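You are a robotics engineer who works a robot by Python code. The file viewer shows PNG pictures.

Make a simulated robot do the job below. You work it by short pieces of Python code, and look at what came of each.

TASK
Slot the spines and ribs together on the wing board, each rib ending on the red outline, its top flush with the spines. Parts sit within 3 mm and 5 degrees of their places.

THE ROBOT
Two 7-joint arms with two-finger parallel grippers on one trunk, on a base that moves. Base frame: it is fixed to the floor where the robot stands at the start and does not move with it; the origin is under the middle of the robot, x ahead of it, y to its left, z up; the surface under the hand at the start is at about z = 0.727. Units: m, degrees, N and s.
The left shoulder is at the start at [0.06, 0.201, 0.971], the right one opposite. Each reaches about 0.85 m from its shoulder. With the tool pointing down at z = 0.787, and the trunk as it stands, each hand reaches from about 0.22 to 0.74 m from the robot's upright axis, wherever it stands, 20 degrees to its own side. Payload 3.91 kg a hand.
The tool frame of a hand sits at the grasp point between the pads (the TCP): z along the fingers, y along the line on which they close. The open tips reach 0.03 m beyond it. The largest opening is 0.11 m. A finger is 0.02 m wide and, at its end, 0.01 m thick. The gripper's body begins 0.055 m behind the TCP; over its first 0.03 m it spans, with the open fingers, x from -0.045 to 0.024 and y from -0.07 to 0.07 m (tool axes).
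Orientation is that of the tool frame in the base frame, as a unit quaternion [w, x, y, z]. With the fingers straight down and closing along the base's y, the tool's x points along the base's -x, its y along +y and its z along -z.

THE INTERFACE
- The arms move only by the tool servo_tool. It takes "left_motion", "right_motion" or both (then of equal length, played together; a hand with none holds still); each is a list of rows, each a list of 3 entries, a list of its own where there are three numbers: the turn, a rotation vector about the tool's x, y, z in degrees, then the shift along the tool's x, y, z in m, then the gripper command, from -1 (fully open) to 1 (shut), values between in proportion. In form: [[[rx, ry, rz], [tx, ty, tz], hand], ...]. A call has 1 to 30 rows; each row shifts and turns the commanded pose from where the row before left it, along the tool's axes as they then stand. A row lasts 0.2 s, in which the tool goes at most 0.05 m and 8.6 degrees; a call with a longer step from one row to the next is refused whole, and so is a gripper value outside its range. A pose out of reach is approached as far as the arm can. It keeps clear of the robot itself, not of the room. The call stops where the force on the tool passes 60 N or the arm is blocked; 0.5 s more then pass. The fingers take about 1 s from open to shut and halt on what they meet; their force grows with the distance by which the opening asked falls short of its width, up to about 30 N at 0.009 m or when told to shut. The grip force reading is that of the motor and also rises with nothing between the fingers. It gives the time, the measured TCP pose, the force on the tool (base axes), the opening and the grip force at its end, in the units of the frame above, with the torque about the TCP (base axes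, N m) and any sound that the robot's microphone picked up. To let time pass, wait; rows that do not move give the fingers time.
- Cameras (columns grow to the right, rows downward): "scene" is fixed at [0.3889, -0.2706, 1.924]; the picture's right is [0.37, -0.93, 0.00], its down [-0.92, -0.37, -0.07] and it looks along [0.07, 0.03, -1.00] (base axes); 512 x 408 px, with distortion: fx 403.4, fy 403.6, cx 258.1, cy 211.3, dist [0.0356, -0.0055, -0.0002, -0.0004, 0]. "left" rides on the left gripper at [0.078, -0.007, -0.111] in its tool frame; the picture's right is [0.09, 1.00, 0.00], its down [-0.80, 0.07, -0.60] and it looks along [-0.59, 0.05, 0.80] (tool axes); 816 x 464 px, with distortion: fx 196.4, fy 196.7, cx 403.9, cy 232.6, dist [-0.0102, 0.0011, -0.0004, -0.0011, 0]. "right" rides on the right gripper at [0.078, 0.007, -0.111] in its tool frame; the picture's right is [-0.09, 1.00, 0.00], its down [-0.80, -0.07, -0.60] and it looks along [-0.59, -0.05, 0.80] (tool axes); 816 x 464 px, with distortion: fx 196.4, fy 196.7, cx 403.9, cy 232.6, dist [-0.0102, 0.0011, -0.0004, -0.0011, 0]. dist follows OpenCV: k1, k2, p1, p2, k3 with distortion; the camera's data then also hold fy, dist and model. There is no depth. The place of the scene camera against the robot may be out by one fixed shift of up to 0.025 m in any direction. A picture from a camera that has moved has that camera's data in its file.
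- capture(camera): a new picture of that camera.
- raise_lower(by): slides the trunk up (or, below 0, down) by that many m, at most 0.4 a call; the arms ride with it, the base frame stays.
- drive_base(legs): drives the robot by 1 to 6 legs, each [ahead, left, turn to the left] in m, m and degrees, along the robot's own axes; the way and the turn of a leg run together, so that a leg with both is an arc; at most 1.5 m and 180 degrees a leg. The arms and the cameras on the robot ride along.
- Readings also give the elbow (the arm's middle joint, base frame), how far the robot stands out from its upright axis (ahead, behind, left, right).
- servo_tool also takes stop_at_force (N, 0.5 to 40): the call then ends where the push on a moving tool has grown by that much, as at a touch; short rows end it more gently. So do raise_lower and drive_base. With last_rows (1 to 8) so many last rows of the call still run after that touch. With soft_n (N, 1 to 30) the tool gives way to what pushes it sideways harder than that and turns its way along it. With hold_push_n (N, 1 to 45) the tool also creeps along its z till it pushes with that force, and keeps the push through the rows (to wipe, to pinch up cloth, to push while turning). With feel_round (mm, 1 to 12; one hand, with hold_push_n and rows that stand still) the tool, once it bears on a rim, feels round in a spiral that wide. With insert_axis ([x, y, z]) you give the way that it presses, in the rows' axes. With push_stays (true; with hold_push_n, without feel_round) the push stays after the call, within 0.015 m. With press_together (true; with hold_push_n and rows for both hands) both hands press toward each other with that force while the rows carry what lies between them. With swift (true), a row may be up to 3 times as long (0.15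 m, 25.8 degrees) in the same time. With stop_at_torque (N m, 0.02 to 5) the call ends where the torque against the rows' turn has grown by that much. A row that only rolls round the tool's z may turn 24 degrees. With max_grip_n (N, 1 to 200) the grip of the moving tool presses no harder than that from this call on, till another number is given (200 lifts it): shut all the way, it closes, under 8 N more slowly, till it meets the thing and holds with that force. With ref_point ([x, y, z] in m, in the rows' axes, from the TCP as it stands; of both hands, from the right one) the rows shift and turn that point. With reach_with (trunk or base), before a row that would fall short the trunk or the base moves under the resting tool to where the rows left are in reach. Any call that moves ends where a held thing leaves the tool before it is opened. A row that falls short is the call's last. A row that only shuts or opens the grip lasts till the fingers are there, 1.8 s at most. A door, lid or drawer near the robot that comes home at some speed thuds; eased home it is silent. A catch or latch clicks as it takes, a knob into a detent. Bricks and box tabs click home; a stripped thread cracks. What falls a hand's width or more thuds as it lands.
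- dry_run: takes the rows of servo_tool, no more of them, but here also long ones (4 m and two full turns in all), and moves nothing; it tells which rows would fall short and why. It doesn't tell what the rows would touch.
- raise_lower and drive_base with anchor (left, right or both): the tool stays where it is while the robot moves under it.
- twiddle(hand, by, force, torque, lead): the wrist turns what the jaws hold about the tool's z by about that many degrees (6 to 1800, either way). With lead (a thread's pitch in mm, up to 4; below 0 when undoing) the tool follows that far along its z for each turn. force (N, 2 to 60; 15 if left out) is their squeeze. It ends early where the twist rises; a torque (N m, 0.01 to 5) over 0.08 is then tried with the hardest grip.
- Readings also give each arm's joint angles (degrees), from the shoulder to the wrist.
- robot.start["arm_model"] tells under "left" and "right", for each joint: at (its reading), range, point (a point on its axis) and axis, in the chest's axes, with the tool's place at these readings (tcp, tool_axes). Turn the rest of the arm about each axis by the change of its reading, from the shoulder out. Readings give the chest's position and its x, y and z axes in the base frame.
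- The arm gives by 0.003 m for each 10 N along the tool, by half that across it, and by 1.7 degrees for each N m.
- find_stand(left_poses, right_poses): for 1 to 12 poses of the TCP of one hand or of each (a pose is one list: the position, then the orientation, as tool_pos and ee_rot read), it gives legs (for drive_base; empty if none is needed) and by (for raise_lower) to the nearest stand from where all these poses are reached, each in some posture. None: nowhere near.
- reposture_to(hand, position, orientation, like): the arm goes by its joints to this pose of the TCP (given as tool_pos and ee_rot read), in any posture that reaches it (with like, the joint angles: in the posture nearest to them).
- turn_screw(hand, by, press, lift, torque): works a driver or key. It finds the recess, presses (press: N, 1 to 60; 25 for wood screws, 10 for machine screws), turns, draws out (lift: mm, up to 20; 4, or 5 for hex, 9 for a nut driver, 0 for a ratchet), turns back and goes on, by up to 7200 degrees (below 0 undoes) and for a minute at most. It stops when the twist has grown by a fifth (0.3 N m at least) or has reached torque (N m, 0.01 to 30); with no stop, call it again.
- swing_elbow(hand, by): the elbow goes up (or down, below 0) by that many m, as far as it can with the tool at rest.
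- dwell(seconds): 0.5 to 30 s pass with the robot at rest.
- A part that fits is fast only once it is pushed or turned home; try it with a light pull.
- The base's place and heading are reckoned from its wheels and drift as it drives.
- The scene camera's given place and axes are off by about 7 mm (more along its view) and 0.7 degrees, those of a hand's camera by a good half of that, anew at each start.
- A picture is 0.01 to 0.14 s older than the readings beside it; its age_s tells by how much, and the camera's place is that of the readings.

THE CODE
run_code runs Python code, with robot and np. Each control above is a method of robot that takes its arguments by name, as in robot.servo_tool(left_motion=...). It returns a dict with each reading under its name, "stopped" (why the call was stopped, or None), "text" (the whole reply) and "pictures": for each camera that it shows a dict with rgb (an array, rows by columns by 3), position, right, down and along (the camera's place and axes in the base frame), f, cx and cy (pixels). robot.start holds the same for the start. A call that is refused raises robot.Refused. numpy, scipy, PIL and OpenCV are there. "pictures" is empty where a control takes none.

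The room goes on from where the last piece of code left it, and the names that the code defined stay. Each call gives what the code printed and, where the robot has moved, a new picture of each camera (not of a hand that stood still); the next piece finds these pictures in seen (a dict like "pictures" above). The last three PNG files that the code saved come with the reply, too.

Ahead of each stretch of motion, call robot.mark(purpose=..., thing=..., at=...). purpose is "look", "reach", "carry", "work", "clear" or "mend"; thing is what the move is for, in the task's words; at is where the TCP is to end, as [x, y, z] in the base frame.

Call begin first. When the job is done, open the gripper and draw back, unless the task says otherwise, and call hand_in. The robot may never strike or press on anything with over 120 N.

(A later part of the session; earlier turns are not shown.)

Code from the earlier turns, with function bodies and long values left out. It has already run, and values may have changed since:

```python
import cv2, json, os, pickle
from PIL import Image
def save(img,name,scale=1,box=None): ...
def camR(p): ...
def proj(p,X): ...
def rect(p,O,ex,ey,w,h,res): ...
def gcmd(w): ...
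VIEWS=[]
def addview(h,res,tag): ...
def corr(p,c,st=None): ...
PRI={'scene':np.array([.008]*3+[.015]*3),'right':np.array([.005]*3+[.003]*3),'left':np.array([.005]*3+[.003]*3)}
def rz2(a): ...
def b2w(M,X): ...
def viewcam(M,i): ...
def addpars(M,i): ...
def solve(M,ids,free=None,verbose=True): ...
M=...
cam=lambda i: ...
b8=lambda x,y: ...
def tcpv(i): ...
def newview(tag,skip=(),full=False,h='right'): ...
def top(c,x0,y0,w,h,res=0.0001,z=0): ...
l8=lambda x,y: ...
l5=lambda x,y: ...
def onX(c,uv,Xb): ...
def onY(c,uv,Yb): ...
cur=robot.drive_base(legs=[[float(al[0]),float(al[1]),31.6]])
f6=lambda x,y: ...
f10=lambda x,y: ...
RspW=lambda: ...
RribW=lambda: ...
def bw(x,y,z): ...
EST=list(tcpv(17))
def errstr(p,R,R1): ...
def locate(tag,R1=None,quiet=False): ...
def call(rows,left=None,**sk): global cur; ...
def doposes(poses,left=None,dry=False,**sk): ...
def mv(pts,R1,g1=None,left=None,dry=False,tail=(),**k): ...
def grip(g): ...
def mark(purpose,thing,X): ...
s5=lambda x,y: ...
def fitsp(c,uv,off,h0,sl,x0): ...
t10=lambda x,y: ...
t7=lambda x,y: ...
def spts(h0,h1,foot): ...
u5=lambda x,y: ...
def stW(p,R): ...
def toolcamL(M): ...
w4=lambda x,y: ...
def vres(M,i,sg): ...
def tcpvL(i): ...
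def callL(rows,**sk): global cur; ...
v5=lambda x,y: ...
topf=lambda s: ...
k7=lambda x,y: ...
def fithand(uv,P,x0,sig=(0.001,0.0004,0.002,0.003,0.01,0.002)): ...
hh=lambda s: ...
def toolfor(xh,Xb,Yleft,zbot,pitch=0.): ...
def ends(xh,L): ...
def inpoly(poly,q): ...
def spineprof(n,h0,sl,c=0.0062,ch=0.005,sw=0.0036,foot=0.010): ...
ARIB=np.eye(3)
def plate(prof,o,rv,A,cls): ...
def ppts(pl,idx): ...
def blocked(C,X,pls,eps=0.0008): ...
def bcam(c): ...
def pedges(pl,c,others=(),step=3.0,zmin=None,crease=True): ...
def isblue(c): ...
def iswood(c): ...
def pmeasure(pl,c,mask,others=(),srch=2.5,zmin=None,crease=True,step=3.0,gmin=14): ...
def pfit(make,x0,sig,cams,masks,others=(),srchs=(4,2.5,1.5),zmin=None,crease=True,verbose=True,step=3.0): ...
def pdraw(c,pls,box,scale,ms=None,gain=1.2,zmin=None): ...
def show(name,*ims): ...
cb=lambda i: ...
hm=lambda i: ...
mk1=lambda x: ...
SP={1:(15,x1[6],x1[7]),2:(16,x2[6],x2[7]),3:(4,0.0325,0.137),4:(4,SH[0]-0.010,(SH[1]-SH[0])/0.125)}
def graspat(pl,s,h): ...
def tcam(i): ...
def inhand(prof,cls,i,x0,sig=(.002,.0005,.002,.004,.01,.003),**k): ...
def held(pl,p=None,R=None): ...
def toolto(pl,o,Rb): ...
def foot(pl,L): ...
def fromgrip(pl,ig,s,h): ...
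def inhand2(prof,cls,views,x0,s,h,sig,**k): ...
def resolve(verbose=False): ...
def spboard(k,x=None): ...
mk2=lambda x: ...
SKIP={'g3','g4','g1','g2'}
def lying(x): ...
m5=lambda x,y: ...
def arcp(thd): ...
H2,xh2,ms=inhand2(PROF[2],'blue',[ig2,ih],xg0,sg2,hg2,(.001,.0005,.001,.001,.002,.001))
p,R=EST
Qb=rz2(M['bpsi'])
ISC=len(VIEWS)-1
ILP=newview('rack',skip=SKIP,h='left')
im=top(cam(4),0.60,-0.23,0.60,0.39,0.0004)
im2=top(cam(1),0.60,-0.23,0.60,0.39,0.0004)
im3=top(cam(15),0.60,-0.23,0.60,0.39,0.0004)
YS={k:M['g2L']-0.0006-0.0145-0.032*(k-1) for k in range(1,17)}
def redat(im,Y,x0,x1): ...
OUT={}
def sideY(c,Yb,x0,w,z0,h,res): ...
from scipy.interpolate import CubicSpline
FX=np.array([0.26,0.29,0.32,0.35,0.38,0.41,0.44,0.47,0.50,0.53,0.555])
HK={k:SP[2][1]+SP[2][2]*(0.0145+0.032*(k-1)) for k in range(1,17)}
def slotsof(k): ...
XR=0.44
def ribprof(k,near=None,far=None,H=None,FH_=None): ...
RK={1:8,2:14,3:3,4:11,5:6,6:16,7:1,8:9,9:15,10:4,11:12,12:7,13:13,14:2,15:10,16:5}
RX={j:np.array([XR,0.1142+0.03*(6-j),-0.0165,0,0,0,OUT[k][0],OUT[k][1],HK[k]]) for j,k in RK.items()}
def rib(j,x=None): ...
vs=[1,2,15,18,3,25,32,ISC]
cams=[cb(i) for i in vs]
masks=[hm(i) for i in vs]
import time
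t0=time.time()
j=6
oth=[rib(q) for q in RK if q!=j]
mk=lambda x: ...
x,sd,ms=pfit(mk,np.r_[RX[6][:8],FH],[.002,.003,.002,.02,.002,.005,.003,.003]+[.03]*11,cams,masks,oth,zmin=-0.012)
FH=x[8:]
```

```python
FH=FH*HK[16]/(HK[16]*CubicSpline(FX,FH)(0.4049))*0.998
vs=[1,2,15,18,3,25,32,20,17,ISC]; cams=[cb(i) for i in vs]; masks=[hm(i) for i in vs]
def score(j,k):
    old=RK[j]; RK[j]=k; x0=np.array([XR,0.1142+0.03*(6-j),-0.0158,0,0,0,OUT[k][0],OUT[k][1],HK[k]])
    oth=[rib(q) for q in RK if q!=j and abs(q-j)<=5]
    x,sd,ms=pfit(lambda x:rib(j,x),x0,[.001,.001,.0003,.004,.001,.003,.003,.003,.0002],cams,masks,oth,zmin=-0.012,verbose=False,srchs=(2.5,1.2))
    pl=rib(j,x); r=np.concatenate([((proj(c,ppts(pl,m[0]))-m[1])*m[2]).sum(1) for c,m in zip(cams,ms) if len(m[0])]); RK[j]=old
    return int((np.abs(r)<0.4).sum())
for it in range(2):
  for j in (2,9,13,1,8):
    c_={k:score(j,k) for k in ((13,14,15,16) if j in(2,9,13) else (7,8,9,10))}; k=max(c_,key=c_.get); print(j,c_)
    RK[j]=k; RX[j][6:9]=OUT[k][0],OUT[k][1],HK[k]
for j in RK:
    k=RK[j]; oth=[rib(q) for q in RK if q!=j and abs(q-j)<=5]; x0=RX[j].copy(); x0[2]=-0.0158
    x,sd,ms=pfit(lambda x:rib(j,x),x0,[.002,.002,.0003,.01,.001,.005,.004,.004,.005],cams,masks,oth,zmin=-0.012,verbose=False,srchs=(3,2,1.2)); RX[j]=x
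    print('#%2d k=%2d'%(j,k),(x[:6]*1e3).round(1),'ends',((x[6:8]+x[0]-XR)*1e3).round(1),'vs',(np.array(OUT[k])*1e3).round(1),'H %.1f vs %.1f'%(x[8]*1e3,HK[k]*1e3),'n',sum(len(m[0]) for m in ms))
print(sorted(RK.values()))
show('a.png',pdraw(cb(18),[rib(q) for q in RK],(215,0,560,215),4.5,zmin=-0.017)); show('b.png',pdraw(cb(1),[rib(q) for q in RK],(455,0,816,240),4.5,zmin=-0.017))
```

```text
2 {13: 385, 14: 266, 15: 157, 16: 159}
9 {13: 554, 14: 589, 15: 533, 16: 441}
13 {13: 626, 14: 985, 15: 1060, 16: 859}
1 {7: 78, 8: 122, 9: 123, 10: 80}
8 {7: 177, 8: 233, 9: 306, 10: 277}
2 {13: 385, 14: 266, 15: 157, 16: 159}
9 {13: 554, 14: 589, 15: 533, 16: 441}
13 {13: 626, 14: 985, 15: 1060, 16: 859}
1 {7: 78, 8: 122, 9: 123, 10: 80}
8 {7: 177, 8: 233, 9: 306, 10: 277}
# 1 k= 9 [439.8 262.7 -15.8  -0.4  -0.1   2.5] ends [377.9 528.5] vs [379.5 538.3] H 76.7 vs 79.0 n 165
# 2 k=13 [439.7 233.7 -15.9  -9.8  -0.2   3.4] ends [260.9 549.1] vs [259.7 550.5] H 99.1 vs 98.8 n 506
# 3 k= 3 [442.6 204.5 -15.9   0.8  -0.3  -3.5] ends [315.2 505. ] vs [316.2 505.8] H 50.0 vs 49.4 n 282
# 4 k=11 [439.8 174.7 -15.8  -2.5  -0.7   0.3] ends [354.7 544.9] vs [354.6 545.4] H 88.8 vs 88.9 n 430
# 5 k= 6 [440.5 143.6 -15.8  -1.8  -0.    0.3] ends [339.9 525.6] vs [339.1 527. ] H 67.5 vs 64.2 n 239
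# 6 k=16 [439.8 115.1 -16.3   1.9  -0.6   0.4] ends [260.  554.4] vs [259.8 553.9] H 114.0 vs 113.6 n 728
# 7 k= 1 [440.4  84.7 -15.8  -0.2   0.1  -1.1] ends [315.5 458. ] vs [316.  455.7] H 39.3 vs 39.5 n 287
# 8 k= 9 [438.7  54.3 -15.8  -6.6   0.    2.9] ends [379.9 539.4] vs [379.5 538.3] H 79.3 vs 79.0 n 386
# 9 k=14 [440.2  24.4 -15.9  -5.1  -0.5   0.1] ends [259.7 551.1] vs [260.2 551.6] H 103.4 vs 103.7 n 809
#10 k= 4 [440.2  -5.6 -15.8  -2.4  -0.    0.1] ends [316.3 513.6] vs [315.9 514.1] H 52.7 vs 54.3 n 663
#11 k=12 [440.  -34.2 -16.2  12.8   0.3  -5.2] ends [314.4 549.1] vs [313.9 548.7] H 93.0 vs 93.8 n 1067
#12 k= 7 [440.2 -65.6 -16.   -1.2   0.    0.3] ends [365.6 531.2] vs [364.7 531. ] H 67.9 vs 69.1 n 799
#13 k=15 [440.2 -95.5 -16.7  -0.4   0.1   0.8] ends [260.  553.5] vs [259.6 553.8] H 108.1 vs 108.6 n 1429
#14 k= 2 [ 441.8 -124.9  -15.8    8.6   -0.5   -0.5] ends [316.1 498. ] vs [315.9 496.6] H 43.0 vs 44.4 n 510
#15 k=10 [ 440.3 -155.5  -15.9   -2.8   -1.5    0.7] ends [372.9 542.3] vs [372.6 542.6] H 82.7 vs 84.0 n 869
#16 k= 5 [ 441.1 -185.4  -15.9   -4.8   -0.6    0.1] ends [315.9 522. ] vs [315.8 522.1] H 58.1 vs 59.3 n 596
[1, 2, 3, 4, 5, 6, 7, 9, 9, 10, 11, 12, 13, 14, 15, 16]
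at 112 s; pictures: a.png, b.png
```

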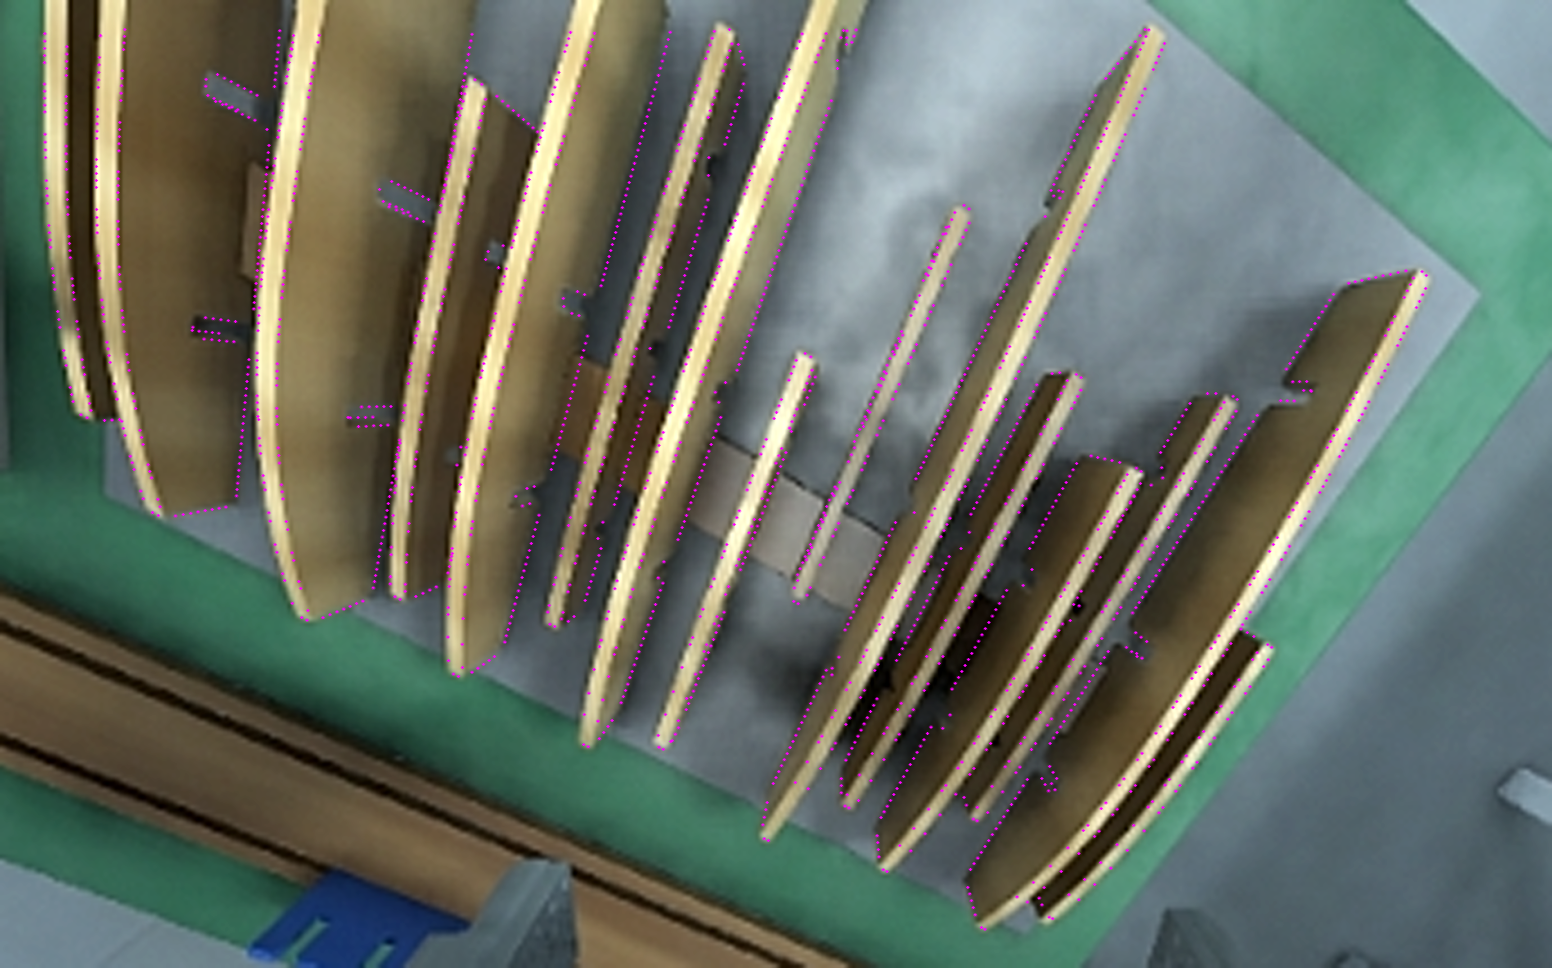

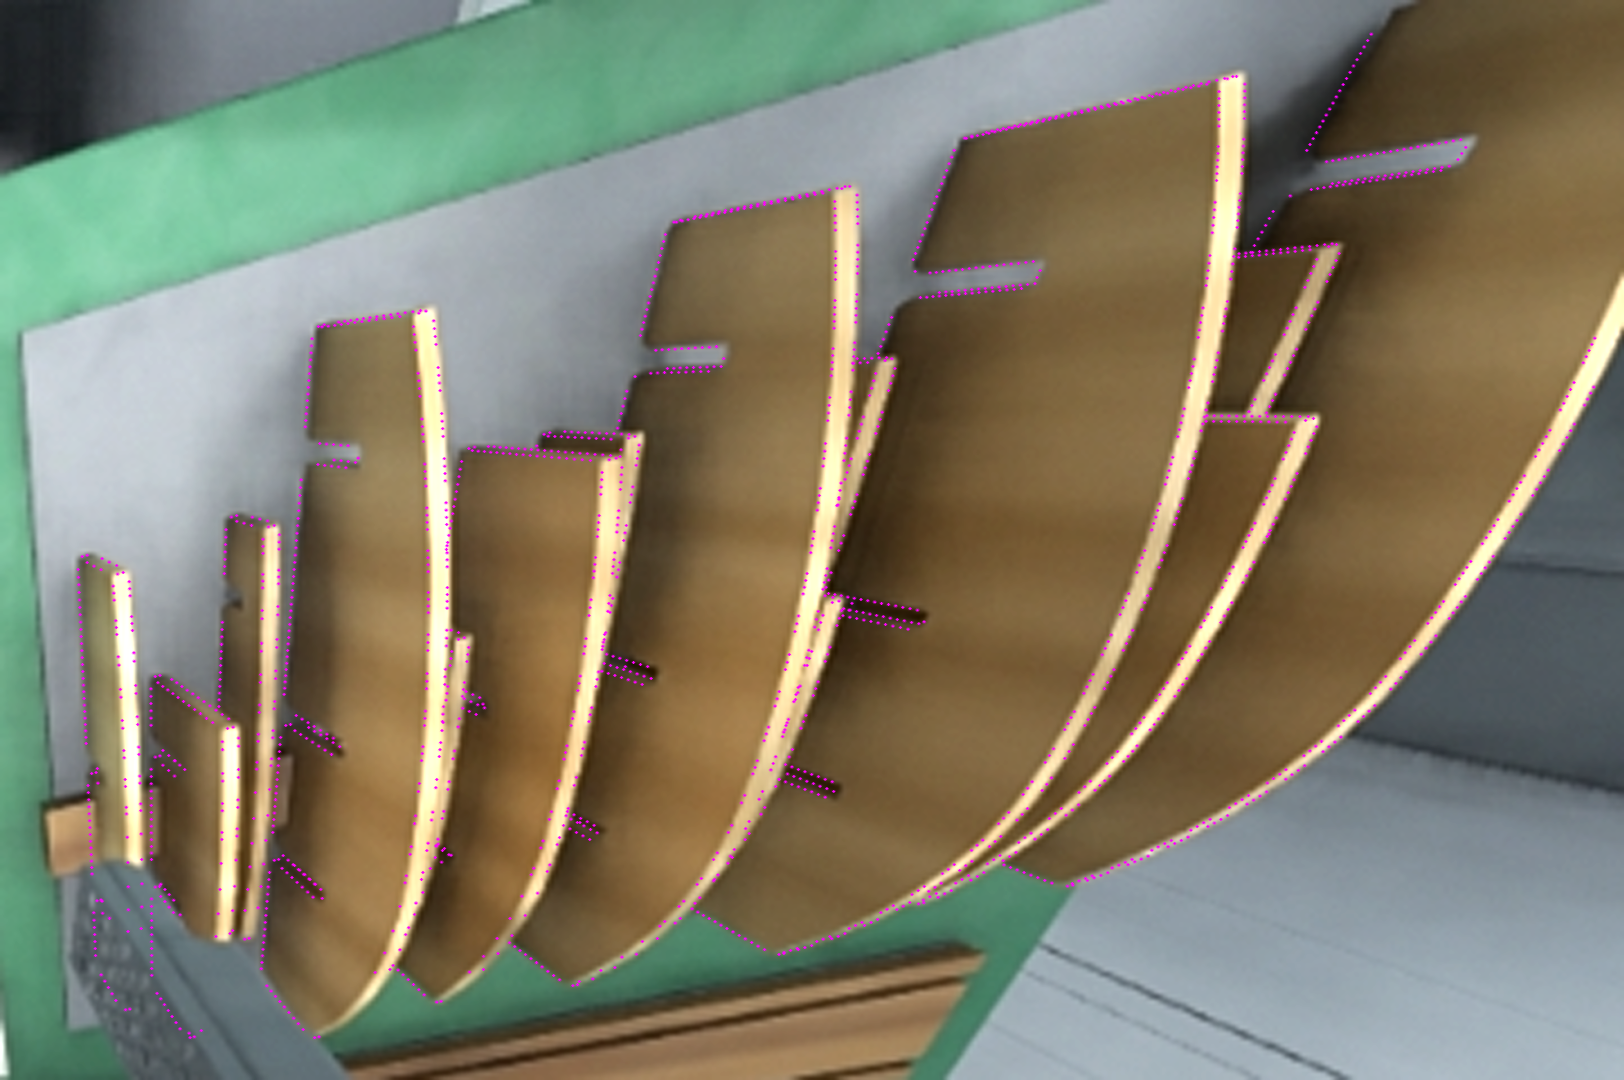

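```python
import inspect
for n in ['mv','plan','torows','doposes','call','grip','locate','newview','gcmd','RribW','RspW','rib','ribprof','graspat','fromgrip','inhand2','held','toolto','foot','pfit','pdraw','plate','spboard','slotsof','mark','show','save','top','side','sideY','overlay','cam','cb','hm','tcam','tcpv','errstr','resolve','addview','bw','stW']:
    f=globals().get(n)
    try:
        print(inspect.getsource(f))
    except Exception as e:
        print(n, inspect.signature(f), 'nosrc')
RK[1]=8
RX[1][6:9]=[OUT[8][0],OUT[8][1],HK[8]]
for j in range(1,17): print(j,RK[j],np.round(RX[j],4))
for k in range(1,17): print(k,round(YS[k],4),round(HK[k],4),np.round(OUT[k],4))
print(EST)
```

```text
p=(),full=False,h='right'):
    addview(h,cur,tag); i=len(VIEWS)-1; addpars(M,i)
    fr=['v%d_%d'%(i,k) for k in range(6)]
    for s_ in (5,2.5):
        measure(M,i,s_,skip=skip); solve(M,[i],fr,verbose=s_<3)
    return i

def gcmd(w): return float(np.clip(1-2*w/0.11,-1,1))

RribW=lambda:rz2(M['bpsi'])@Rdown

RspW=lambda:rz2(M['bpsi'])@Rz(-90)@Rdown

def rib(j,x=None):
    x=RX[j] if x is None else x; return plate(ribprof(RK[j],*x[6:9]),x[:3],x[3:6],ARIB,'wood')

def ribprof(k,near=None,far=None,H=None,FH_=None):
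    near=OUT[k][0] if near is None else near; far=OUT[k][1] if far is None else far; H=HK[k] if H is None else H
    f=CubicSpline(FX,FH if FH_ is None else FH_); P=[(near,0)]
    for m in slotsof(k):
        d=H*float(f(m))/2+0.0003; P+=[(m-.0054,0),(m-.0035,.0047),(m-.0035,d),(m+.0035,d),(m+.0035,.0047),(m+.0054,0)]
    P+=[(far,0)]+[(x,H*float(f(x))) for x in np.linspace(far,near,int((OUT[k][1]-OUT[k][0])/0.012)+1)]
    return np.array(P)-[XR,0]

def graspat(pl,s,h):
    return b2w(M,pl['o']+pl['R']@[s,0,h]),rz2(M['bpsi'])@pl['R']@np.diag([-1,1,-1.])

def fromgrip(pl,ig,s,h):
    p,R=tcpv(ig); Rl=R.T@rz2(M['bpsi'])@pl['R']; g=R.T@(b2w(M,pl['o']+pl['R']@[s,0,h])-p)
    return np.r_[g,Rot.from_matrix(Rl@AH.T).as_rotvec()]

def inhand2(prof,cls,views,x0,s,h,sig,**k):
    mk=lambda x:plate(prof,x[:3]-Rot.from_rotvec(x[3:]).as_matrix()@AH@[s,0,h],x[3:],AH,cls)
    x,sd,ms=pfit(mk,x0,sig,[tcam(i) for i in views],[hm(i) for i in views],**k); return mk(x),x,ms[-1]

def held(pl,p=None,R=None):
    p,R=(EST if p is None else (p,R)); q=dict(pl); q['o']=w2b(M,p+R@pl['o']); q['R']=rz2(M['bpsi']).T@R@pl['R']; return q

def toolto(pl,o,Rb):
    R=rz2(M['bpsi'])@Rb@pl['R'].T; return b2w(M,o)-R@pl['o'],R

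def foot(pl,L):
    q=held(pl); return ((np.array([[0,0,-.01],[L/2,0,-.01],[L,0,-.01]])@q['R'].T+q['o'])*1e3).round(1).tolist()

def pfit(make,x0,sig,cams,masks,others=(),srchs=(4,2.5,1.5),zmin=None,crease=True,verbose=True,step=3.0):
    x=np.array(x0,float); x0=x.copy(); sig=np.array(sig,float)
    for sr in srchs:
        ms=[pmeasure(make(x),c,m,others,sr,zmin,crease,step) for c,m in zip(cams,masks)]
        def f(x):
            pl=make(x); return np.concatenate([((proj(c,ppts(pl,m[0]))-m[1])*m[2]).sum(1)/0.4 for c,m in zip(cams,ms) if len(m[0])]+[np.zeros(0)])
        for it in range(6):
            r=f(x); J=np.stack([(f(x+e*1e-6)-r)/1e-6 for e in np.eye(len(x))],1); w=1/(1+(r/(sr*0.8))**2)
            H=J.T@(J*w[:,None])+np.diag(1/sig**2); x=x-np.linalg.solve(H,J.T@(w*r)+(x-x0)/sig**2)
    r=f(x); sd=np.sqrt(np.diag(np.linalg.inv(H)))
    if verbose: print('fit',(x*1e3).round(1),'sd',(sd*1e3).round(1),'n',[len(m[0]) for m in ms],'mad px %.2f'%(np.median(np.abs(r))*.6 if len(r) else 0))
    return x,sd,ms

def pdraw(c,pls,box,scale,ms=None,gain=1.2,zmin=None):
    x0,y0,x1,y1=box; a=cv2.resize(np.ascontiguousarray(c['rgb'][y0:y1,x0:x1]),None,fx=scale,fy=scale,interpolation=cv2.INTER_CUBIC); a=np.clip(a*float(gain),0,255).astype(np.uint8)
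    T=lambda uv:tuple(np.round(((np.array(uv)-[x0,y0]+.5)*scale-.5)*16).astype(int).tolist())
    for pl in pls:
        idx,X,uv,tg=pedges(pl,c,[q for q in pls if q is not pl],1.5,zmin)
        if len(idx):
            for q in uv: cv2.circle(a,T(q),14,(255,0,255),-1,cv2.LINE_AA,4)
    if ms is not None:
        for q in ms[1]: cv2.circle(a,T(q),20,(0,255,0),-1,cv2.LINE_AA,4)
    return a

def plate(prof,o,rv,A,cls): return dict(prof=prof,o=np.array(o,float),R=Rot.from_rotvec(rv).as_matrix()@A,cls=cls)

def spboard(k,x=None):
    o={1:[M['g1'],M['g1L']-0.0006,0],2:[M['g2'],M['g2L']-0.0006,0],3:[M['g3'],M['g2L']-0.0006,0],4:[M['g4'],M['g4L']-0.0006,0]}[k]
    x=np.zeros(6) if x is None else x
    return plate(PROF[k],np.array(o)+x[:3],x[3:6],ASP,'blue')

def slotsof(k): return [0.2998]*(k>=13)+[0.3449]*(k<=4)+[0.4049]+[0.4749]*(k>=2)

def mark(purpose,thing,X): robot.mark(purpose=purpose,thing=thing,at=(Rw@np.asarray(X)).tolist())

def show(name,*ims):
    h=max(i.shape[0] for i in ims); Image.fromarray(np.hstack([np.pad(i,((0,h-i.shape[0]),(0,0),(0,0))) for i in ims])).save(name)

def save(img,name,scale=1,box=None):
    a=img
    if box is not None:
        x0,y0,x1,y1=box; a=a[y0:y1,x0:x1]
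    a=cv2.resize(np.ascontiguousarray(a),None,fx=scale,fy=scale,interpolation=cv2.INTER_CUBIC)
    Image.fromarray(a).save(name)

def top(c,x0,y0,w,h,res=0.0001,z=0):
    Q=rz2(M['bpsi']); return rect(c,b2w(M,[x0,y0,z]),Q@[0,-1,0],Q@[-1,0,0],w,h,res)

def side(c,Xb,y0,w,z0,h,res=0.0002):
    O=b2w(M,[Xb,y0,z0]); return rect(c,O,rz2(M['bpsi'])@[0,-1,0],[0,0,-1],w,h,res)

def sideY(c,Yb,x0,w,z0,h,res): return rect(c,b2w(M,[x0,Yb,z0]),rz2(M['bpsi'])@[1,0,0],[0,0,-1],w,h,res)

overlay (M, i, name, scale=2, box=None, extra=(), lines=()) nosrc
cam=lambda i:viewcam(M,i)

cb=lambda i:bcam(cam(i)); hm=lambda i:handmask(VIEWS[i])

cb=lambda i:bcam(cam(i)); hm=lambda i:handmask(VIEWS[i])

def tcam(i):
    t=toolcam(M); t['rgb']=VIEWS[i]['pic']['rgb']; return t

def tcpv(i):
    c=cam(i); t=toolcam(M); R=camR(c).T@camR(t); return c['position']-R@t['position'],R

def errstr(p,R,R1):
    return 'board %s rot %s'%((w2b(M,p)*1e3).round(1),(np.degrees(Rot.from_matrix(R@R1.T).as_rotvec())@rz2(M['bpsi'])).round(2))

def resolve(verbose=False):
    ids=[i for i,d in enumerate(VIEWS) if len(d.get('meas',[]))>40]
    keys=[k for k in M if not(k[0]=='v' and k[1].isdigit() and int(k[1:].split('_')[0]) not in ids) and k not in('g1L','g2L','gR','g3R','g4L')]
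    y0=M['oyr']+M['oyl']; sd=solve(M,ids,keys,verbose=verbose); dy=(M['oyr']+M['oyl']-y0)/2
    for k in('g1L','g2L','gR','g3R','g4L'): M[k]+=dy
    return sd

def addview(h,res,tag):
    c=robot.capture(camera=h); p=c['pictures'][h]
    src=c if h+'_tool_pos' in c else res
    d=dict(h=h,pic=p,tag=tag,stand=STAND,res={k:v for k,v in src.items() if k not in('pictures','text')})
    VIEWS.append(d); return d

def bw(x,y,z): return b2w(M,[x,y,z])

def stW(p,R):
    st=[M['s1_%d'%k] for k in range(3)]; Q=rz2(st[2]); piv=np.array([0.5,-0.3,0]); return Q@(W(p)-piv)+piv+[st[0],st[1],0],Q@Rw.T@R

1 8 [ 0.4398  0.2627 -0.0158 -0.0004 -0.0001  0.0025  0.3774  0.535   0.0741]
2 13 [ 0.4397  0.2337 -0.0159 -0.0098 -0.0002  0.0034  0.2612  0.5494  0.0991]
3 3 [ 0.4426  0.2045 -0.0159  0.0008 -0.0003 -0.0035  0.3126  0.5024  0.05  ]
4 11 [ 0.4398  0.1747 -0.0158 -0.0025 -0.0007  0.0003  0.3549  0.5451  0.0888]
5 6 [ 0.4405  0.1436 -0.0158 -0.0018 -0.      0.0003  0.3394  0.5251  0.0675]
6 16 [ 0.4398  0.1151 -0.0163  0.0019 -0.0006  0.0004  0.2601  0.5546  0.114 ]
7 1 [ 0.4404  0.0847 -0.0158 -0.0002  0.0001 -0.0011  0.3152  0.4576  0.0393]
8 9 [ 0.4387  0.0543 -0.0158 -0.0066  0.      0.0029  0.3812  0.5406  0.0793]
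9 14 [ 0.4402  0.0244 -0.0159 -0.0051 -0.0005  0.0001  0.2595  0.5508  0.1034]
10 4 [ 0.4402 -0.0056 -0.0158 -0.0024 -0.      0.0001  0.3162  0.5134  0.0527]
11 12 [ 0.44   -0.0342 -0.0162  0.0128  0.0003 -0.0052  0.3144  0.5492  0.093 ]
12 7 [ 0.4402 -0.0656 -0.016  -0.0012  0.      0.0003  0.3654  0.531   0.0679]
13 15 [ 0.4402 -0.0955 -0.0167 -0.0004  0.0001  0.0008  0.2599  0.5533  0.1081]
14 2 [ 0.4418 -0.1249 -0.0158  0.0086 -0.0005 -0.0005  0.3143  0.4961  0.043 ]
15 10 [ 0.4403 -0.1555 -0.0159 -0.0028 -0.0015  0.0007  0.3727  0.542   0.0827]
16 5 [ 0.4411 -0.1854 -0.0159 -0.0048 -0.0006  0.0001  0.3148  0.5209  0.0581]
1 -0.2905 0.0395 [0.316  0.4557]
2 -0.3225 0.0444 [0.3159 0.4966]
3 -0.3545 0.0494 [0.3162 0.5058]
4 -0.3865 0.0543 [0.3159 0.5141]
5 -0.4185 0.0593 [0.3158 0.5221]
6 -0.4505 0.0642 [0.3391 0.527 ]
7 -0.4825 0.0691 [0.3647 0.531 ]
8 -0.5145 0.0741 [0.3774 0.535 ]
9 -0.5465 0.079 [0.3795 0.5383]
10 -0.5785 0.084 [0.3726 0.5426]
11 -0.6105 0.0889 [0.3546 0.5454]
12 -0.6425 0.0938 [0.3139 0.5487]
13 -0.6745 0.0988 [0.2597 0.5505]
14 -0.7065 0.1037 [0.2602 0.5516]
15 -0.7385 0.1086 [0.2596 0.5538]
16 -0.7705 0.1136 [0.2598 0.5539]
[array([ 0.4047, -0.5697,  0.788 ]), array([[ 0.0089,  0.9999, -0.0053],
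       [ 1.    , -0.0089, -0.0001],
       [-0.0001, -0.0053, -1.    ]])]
at 112 s; pictures: none, as the robot has not moved
```

```python
print({k:v for k,v in cur.items() if k not in('pictures',)})
c=robot.capture(camera='scene'); save(c['pictures']['scene']['rgb'],'s.png',2)
c=robot.capture(camera='right'); save(c['pictures']['right']['rgb'],'r.png',1.5)
c=robot.capture(camera='left'); save(c['pictures']['left']['rgb'],'l.png',1.5)
```

```text
{'stopped': "stopped in row 11 (right hand): the force on the tool changed by as much as was asked; the commanded pose now lies on the row's line, as far along as the tool got", 'text': "time: 111.9\nleft_tool_pos: [0.1861, 0.5365, 1.053]\nleft_ee_rot: [-0.001, -0.209, 0.978, 0.0]\nleft_contact_force: [-0.6, -0.2, 0.0]\nleft_wrist_torque: [-0.03, -0.03, 0.0]\nleft_gripper_width: 0.1078\nleft_grip_force: 0.1\nleft_joint angles: [24.6, 25.0, -6.9, 66.2, -14.6, 79.0, -36.3]\nleft_elbow: [0.0342, 0.2692, 1.3182]\nright_tool_pos: [0.4934, -0.4938, 0.7889]\nright_ee_rot: [-0.002, 0.649, 0.76, -0.001]\nright_contact_force: [0.7, 1.2, -0.8]\nright_wrist_torque: [-0.11, -0.03, 0.04]\nright_gripper_width: 0.0054\nright_grip_force: 30.4\nright_joint angles: [45.5, 30.2, -30.0, 113.7, 20.7, 21.9, 24.7]\nright_elbow: [0.4287, -0.4019, 1.283]\nright joints allow a turn about the tool's z of: [190.0, -270.0]\ntrunk travel left (down, up): [-0.495, 0.095]\nrobot x, y, heading: [0.0617, -0.1386, 31.2]\nstands out: [0.51, 0.287, 0.581, 0.578]\nchest position: [0.0602, -0.1375, 1.0505]\nchest axes: [[0.8538, 0.5206, -0.0015], [-0.5206, 0.8538, 0.0001], [0.0013, 0.0007, 1.0]]\nstopped in row 11 (right hand): the force on the tool changed by as much as was asked; the commanded pose now lies on the row's line, as far along as the tool got", 'time':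 111.9, 'left_tool_pos': [0.1861, 0.5365, 1.053], 'left_ee_rot': [-0.001, -0.209, 0.978, 0.0], 'left_contact_force': [-0.6, -0.2, 0.0], 'left_wrist_torque': [-0.03, -0.03, 0.0], 'left_gripper_width': 0.1078, 'left_grip_force': 0.1, 'left_joint angles': [24.6, 25.0, -6.9, 66.2, -14.6, 79.0, -36.3], 'left_elbow': [0.0342, 0.2692, 1.3182], 'right_tool_pos': [0.4934, -0.4938, 0.7889], 'right_ee_rot': [-0.002, 0.649, 0.76, -0.001], 'right_contact_force': [0.7, 1.2, -0.8], 'right_wrist_torque': [-0.11, -0.03, 0.04], 'right_gripper_width': 0.0054, 'right_grip_force': 30.4, 'right_joint angles': [45.5, 30.2, -30.0, 113.7, 20.7, 21.9, 24.7], 'right_elbow': [0.4287, -0.4019, 1.283], "right joints allow a turn about the tool's z of": [190.0, -270.0], 'trunk travel left (down, up)': [-0.495, 0.095], 'robot x, y, heading': [0.0617, -0.1386, 31.2], 'stands out': [0.51, 0.287, 0.581, 0.578], 'chest position': [0.0602, -0.1375, 1.0505], 'chest axes': [[0.8538, 0.5206, -0.0015], [-0.5206, 0.8538, 0.0001], [0.0013, 0.0007, 1.0]], 'stopped in row 11 (right hand)': "the force on the tool changed by as much as was asked; the commanded pose now lies on the row's line, as far along as the tool got"}
at 112 s; pictures: s.png, r.png, l.png
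```

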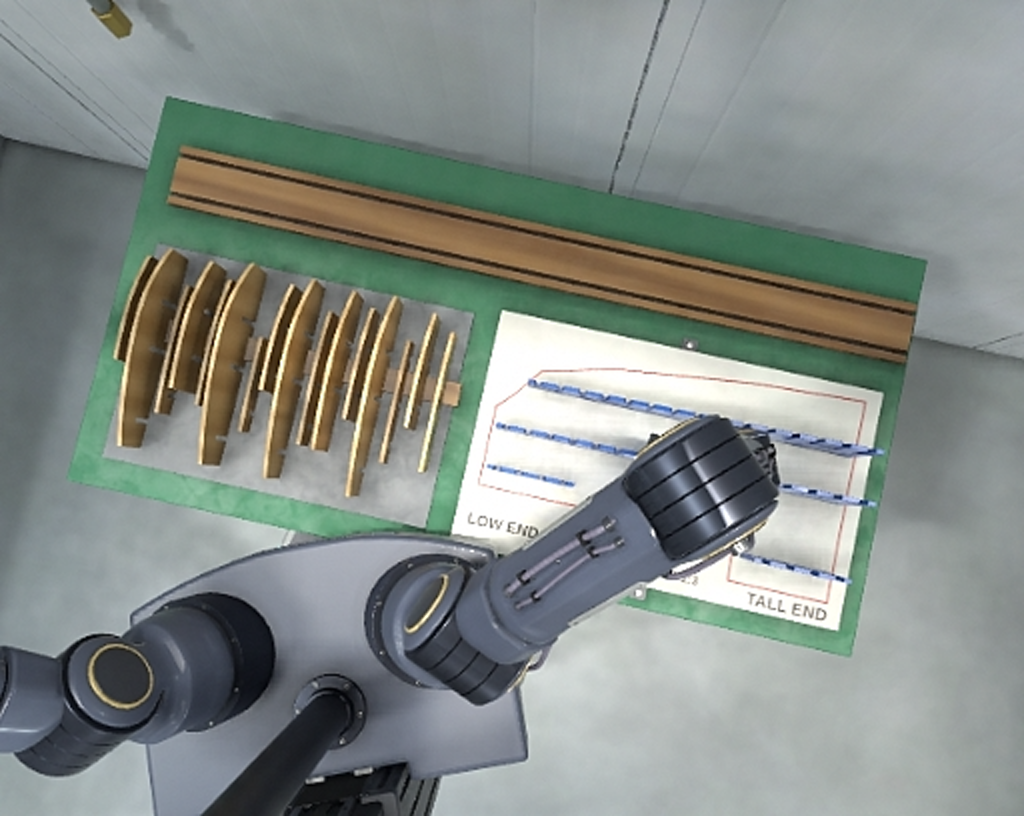

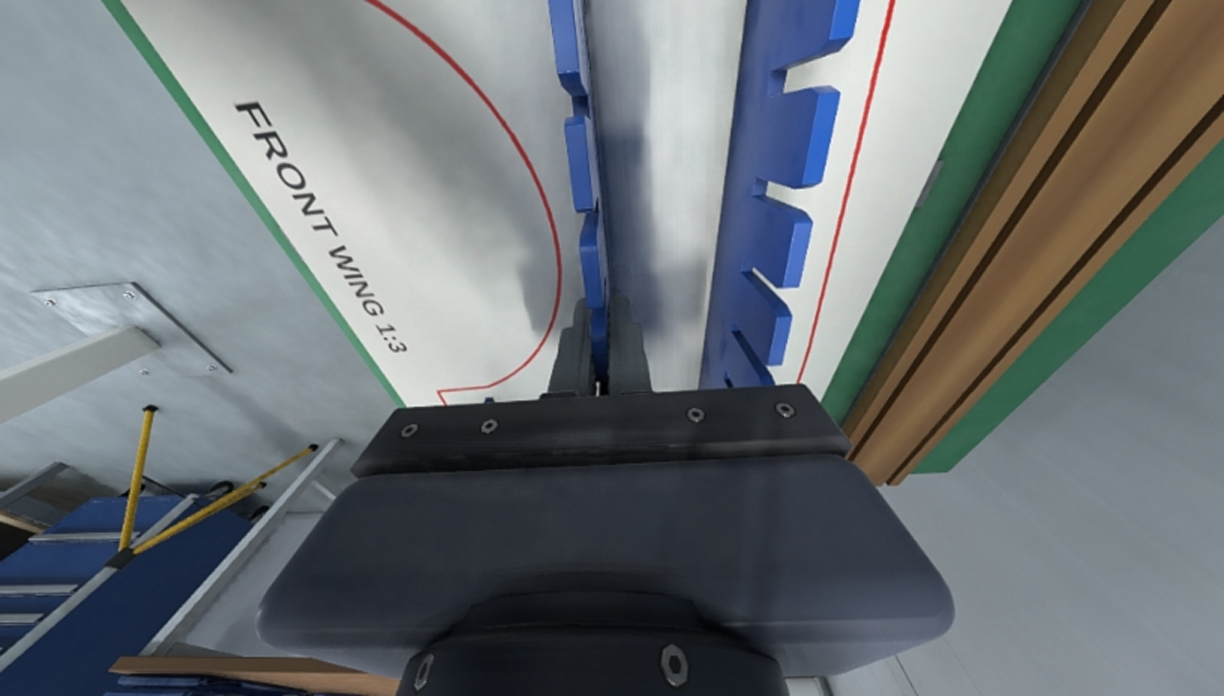

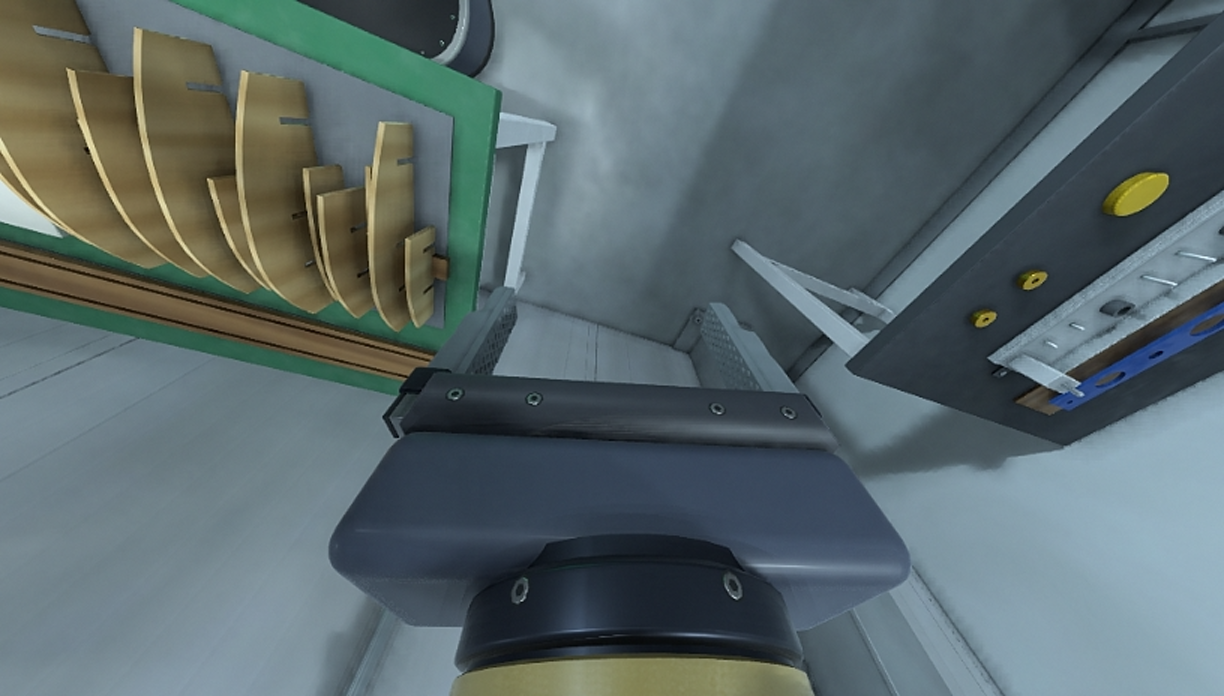

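```python
c=cb(67)
def ray(c,uv,z):
    K=np.array([[c['f'],0,c['cx']],[0,c['fy'],c['cy']],[0,0,1]]); xy=cv2.undistortPoints(np.array(uv,float).reshape(-1,1,2),K,np.array(c['dist'],float)).reshape(-1,2)
    d=np.c_[xy,np.ones(len(xy))]@camR(c); return c['position']+d*((z-c['position'][2])/d[:,2])[:,None]
pts=np.array([(135,608),(200,572),(280,545),(350,534),(420,536),(490,549)])/2
for z in(0.075,0.155): print(ray(c,pts,z).round(3).tolist())
def com(k):
    P=ribprof(k); x,y=P.T; cr=x*np.roll(y,-1)-np.roll(x,-1)*y; A=cr.sum()/2; return ((x+np.roll(x,-1))*cr).sum()/6/A+XR,abs(A)*.006*650
print([(k,np.round(com(k),3).tolist()) for k in range(1,17)])
R1=RribW(); p0,R0=EST
ps=[(bw(.405,-.57,.14),R0,-.5),(bw(.43,.115,.16),R1,-.5),(bw(.43,.115,.098),R1,-.5),(bw(.45,.115,.22),R1,-.5),(bw(.5,-.05,.225),R1,-.5),(bw(.5,-.2,.225),R1,-.5),(bw(.5,-.35,.225),R1,-.5),(bw(.47,-.55,.235),R1,-.5),(bw(.43,-.77,.24),R1,-.5),(bw(.43,-.77,.113),R1,-.5),(bw(.43,-.77,.17),R1,-.5),(bw(.43,-.3,.15),R1,-.5),(bw(.43,.264,.15),R1,-.5),(bw(.43,.264,.058),R1,-.5),(bw(.43,.264,.15),R1,-.5),(bw(.43,-.29,.15),R1,-.5),(bw(.43,-.29,.045),R1,-.5)]
doposes(ps,dry=True)
```

```text
[[0.055, 0.139, 0.075], [0.12, 0.067, 0.075], [0.178, -0.029, 0.075], [0.212, -0.118, 0.075], [0.23, -0.212, 0.075], [0.234, -0.308, 0.075]]
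[[0.075, 0.105, 0.155], [0.135, 0.038, 0.155], [0.189, -0.051, 0.155], [0.221, -0.133, 0.155], [0.238, -0.22, 0.155], [0.241, -0.31, 0.155]]
[(1, [0.389, 0.019]), (2, [0.408, 0.028]), (3, [0.412, 0.033]), (4, [0.416, 0.037]), (5, [0.418, 0.043]), (6, [0.431, 0.043]), (7, [0.445, 0.04]), (8, [0.453, 0.041]), (9, [0.456, 0.043]), (10, [0.454, 0.049]), (11, [0.446, 0.059]), (12, [0.428, 0.075]), (13, [0.408, 0.093]), (14, [0.408, 0.098]), (15, [0.409, 0.104]), (16, [0.409, 0.108])]
every row is in reach
at 112 s; pictures: scene
```

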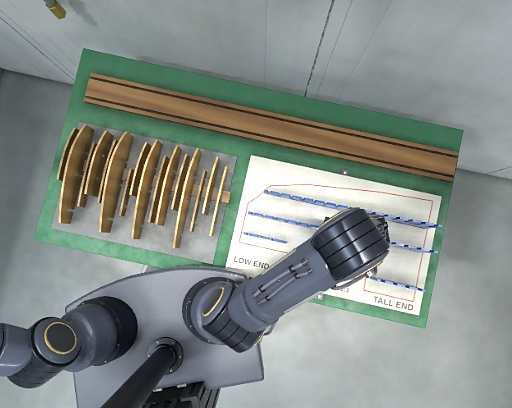

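```python
mark('clear','longer long spine',EST[0])
grip(gcmd(0.022))
GX=0.428
tgt=bw(GX,RX[6][1],0.098+0.032+0.018)
mark('reach','tallest rib (16th)',tgt)
mv([bw(.405,-.57,.16),bw(.44,-.2,.175),bw(GX,RX[6][1],.175),tgt],RribW(),gcmd(0.018),rad=[0.04,0.1,0.03],v=0.045,rot=(0.1,0.85))
addview('right',cur,'hover_r16'); i=len(VIEWS)-1; addpars(M,i); print(errstr(*tcpv(i),RribW()))
rack={j:rib(j) for j in range(1,17)}
show('a.png',pdraw(cb(i),list(rack.values()),(100,0,716,300),2.5))
addview('scene',cur,'spines'); VIEWS[-1]['stand']=0; save(VIEWS[-1]['pic']['rgb'],'s.png',4,(220,140,470,340))
```

```text
t 112.7 rows 1 F [ 0.5 -0.6 -0.5] T [ 0.01  0.03 -0.02] w 0.0219 gf 0.1 j [ 46  30 -30 114  21  22  25] chest 1.0506
t 117.8 rows 20 F [-0.   1.  -0.4] T [ 0.01 -0.    0.03] w 0.018 gf 0.1 j [-39  60  -6  80 -14  52  68] chest 1.0509
board [426.7 113.8 149.6] rot [ 0.08 -0.09  0.12]
at 118 s; pictures: scene, right, a.png, s.png
```

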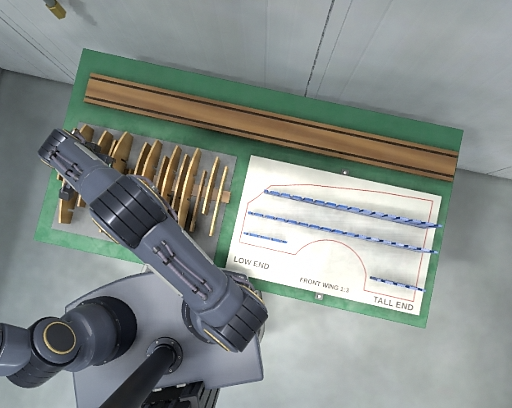

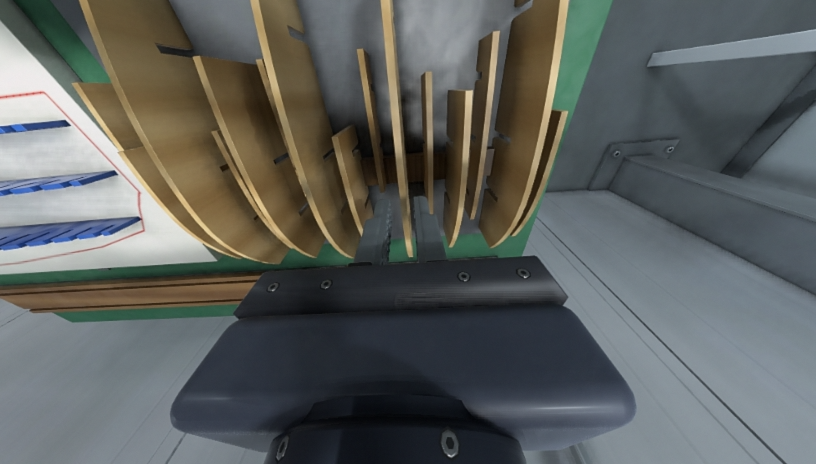

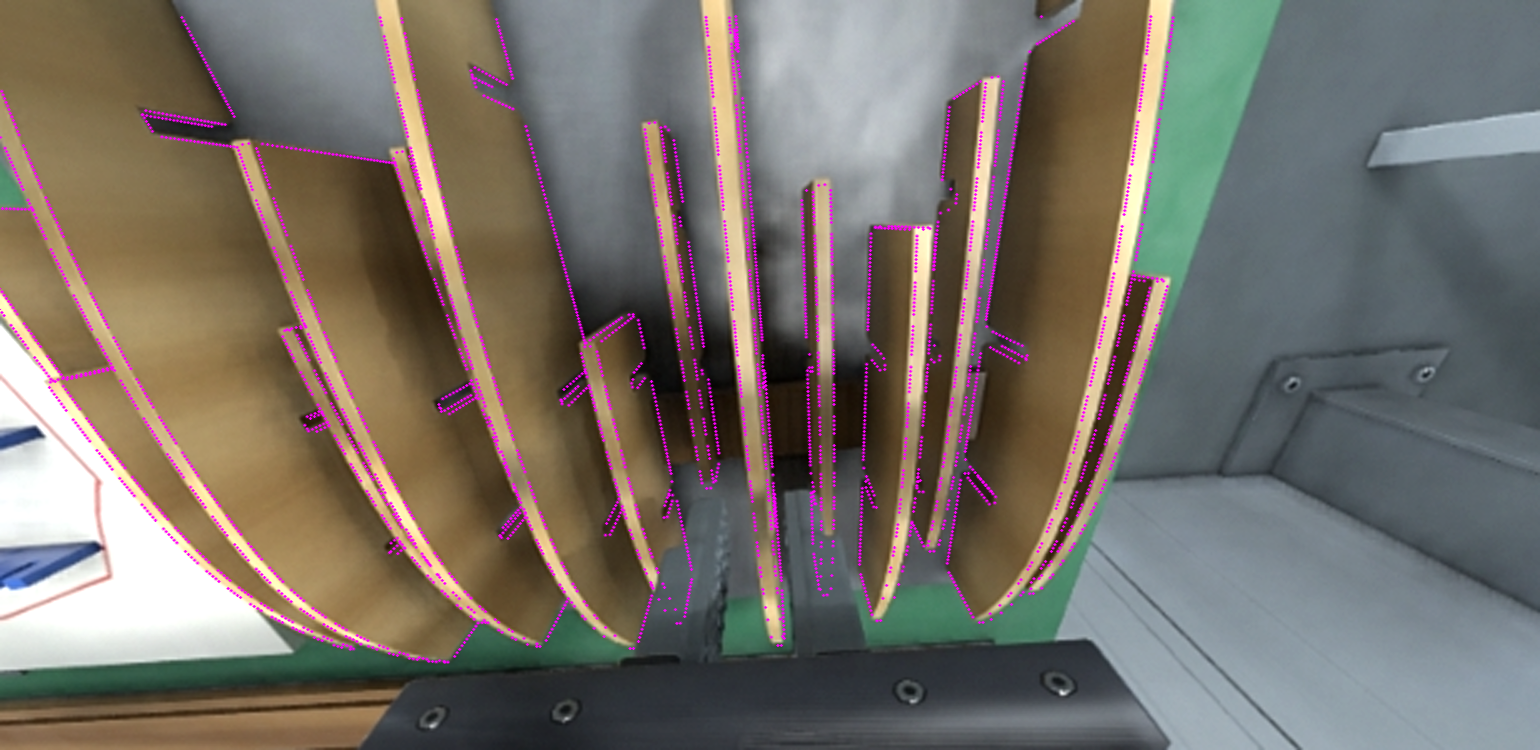

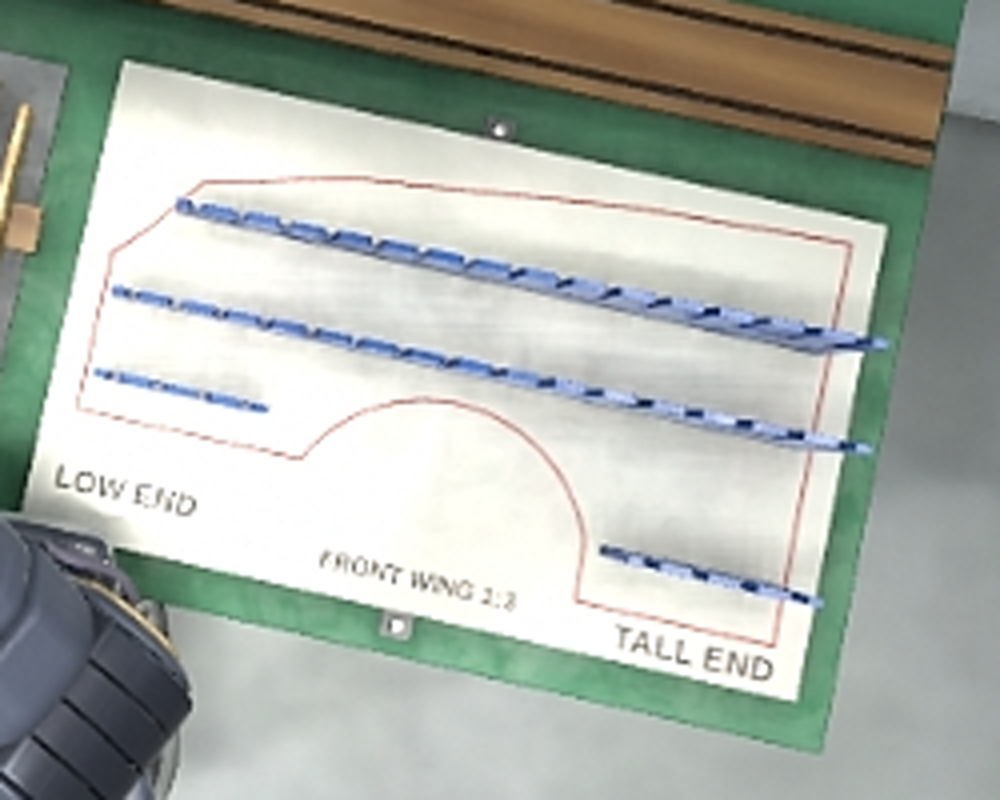

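```python
import time
Q={};QP={}
def qadd(n,v,s): Q[n]=v; QP[n]=(v,s)
qadd('rkX',0.,.003);qadd('rkY',.1147,.002);qadd('rkP',.030,.0001);qadd('rkZ',-.016,.001);qadd('rkpsi',0.,.01)
qadd('H0',HK[1],.001);qadd('dH',(HK[16]-HK[1])/15,.0001)
for n,v in enumerate(FH): qadd('F%d'%n,float(v),.012)
for j in range(1,17):
    qadd('x%d'%j,0.,.0008);qadd('y%d'%j,0.,.0004);qadd('l%d'%j,0.,.008);qadd('w%d'%j,0.,.004)
for k in range(1,17): qadd('n%d'%k,float(OUT[k][0]),.0008);qadd('f%d'%k,float(OUT[k][1]),.0008);qadd('h%d'%k,0.,.0002)
FK=['F%d'%n for n in range(len(FH))]
_pc={}
def qprof(k):
    key=(k,Q['n%d'%k],Q['f%d'%k],Q['H0']+Q['dH']*(k-1)+Q['h%d'%k],tuple(Q[n] for n in FK))
    if key not in _pc:
        if len(_pc)>5000: _pc.clear()
        _pc[key]=ribprof(k,*key[1:4],FH_=key[4])
    return _pc[key]
def qH(k,x): return (Q['H0']+Q['dH']*(k-1)+Q['h%d'%k])*float(CubicSpline(FX,[Q[n] for n in FK])(x))
shk=lambda k:['n%d'%k,'f%d'%k,'h%d'%k,'H0','dH']+FK
def qrib(j):
    Y=Q['rkY']+Q['rkP']*(6-j)+Q['y%d'%j]
    return plate(qprof(RK[j]),[XR+Q['rkX']+Q['x%d'%j]-Q['rkpsi']*(Y-.04),Y,Q['rkZ']],[Q['l%d'%j],0,Q['rkpsi']+Q['w%d'%j]],ARIB,'wood')
OBJ={('r',j):((lambda j=j:qrib(j)),['rkX','rkY','rkP','rkZ','rkpsi']+[a+str(j) for a in 'xylw']+shk(RK[j])) for j in range(1,17)}
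# spines on the board
for k in range(1,5):
    qadd('sx%d'%k,0.,.0004);qadd('sy%d'%k,0.,.0008);qadd('sz%d'%k,0.,.0005);qadd('sl%d'%k,0.,.015);qadd('sp%d'%k,0.,.002)
    OBJ[('s',k)]=((lambda k=k:spboard(k,np.array([Q['sx%d'%k],Q['sy%d'%k],Q['sz%d'%k],Q['sp%d'%k],Q['sl%d'%k],0]))),[a+str(k) for a in('sx','sy','sz','sl','sp')])
VO={};VM={};VX={}   # view -> objects present, measurements, extra occluders
_hm={}
def hmc(i):
    if i not in _hm: _hm[i]=hm(i)
    return _hm[i]
def qmeas(i,sr,step=4.):
    c=cb(i); pls={o:OBJ[o][0]() for o in VO[i]}; VM[i]={}
    for o,pl in pls.items():
        oth=[q for a,q in pls.items() if a!=o]+VX.get(i,[])
        m=pmeasure(pl,c,hmc(i),oth,sr,-0.003 if o[0]=='r' else 0.002,True,step)
        if len(m[0])>3: VM[i][o]=m
vk=lambda i:['v%d_%d'%(i,k) for k in range(6)]
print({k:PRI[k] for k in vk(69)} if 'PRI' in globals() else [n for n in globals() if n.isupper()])
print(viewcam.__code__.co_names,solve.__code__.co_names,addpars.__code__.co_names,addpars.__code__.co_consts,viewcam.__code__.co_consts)
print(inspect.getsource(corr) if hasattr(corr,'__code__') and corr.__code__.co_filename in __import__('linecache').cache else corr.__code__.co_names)
```

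```text
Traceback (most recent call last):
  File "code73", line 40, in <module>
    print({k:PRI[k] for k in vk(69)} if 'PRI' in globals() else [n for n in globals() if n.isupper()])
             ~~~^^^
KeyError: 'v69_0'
at 118 s; pictures: none, as the robot has not moved
```

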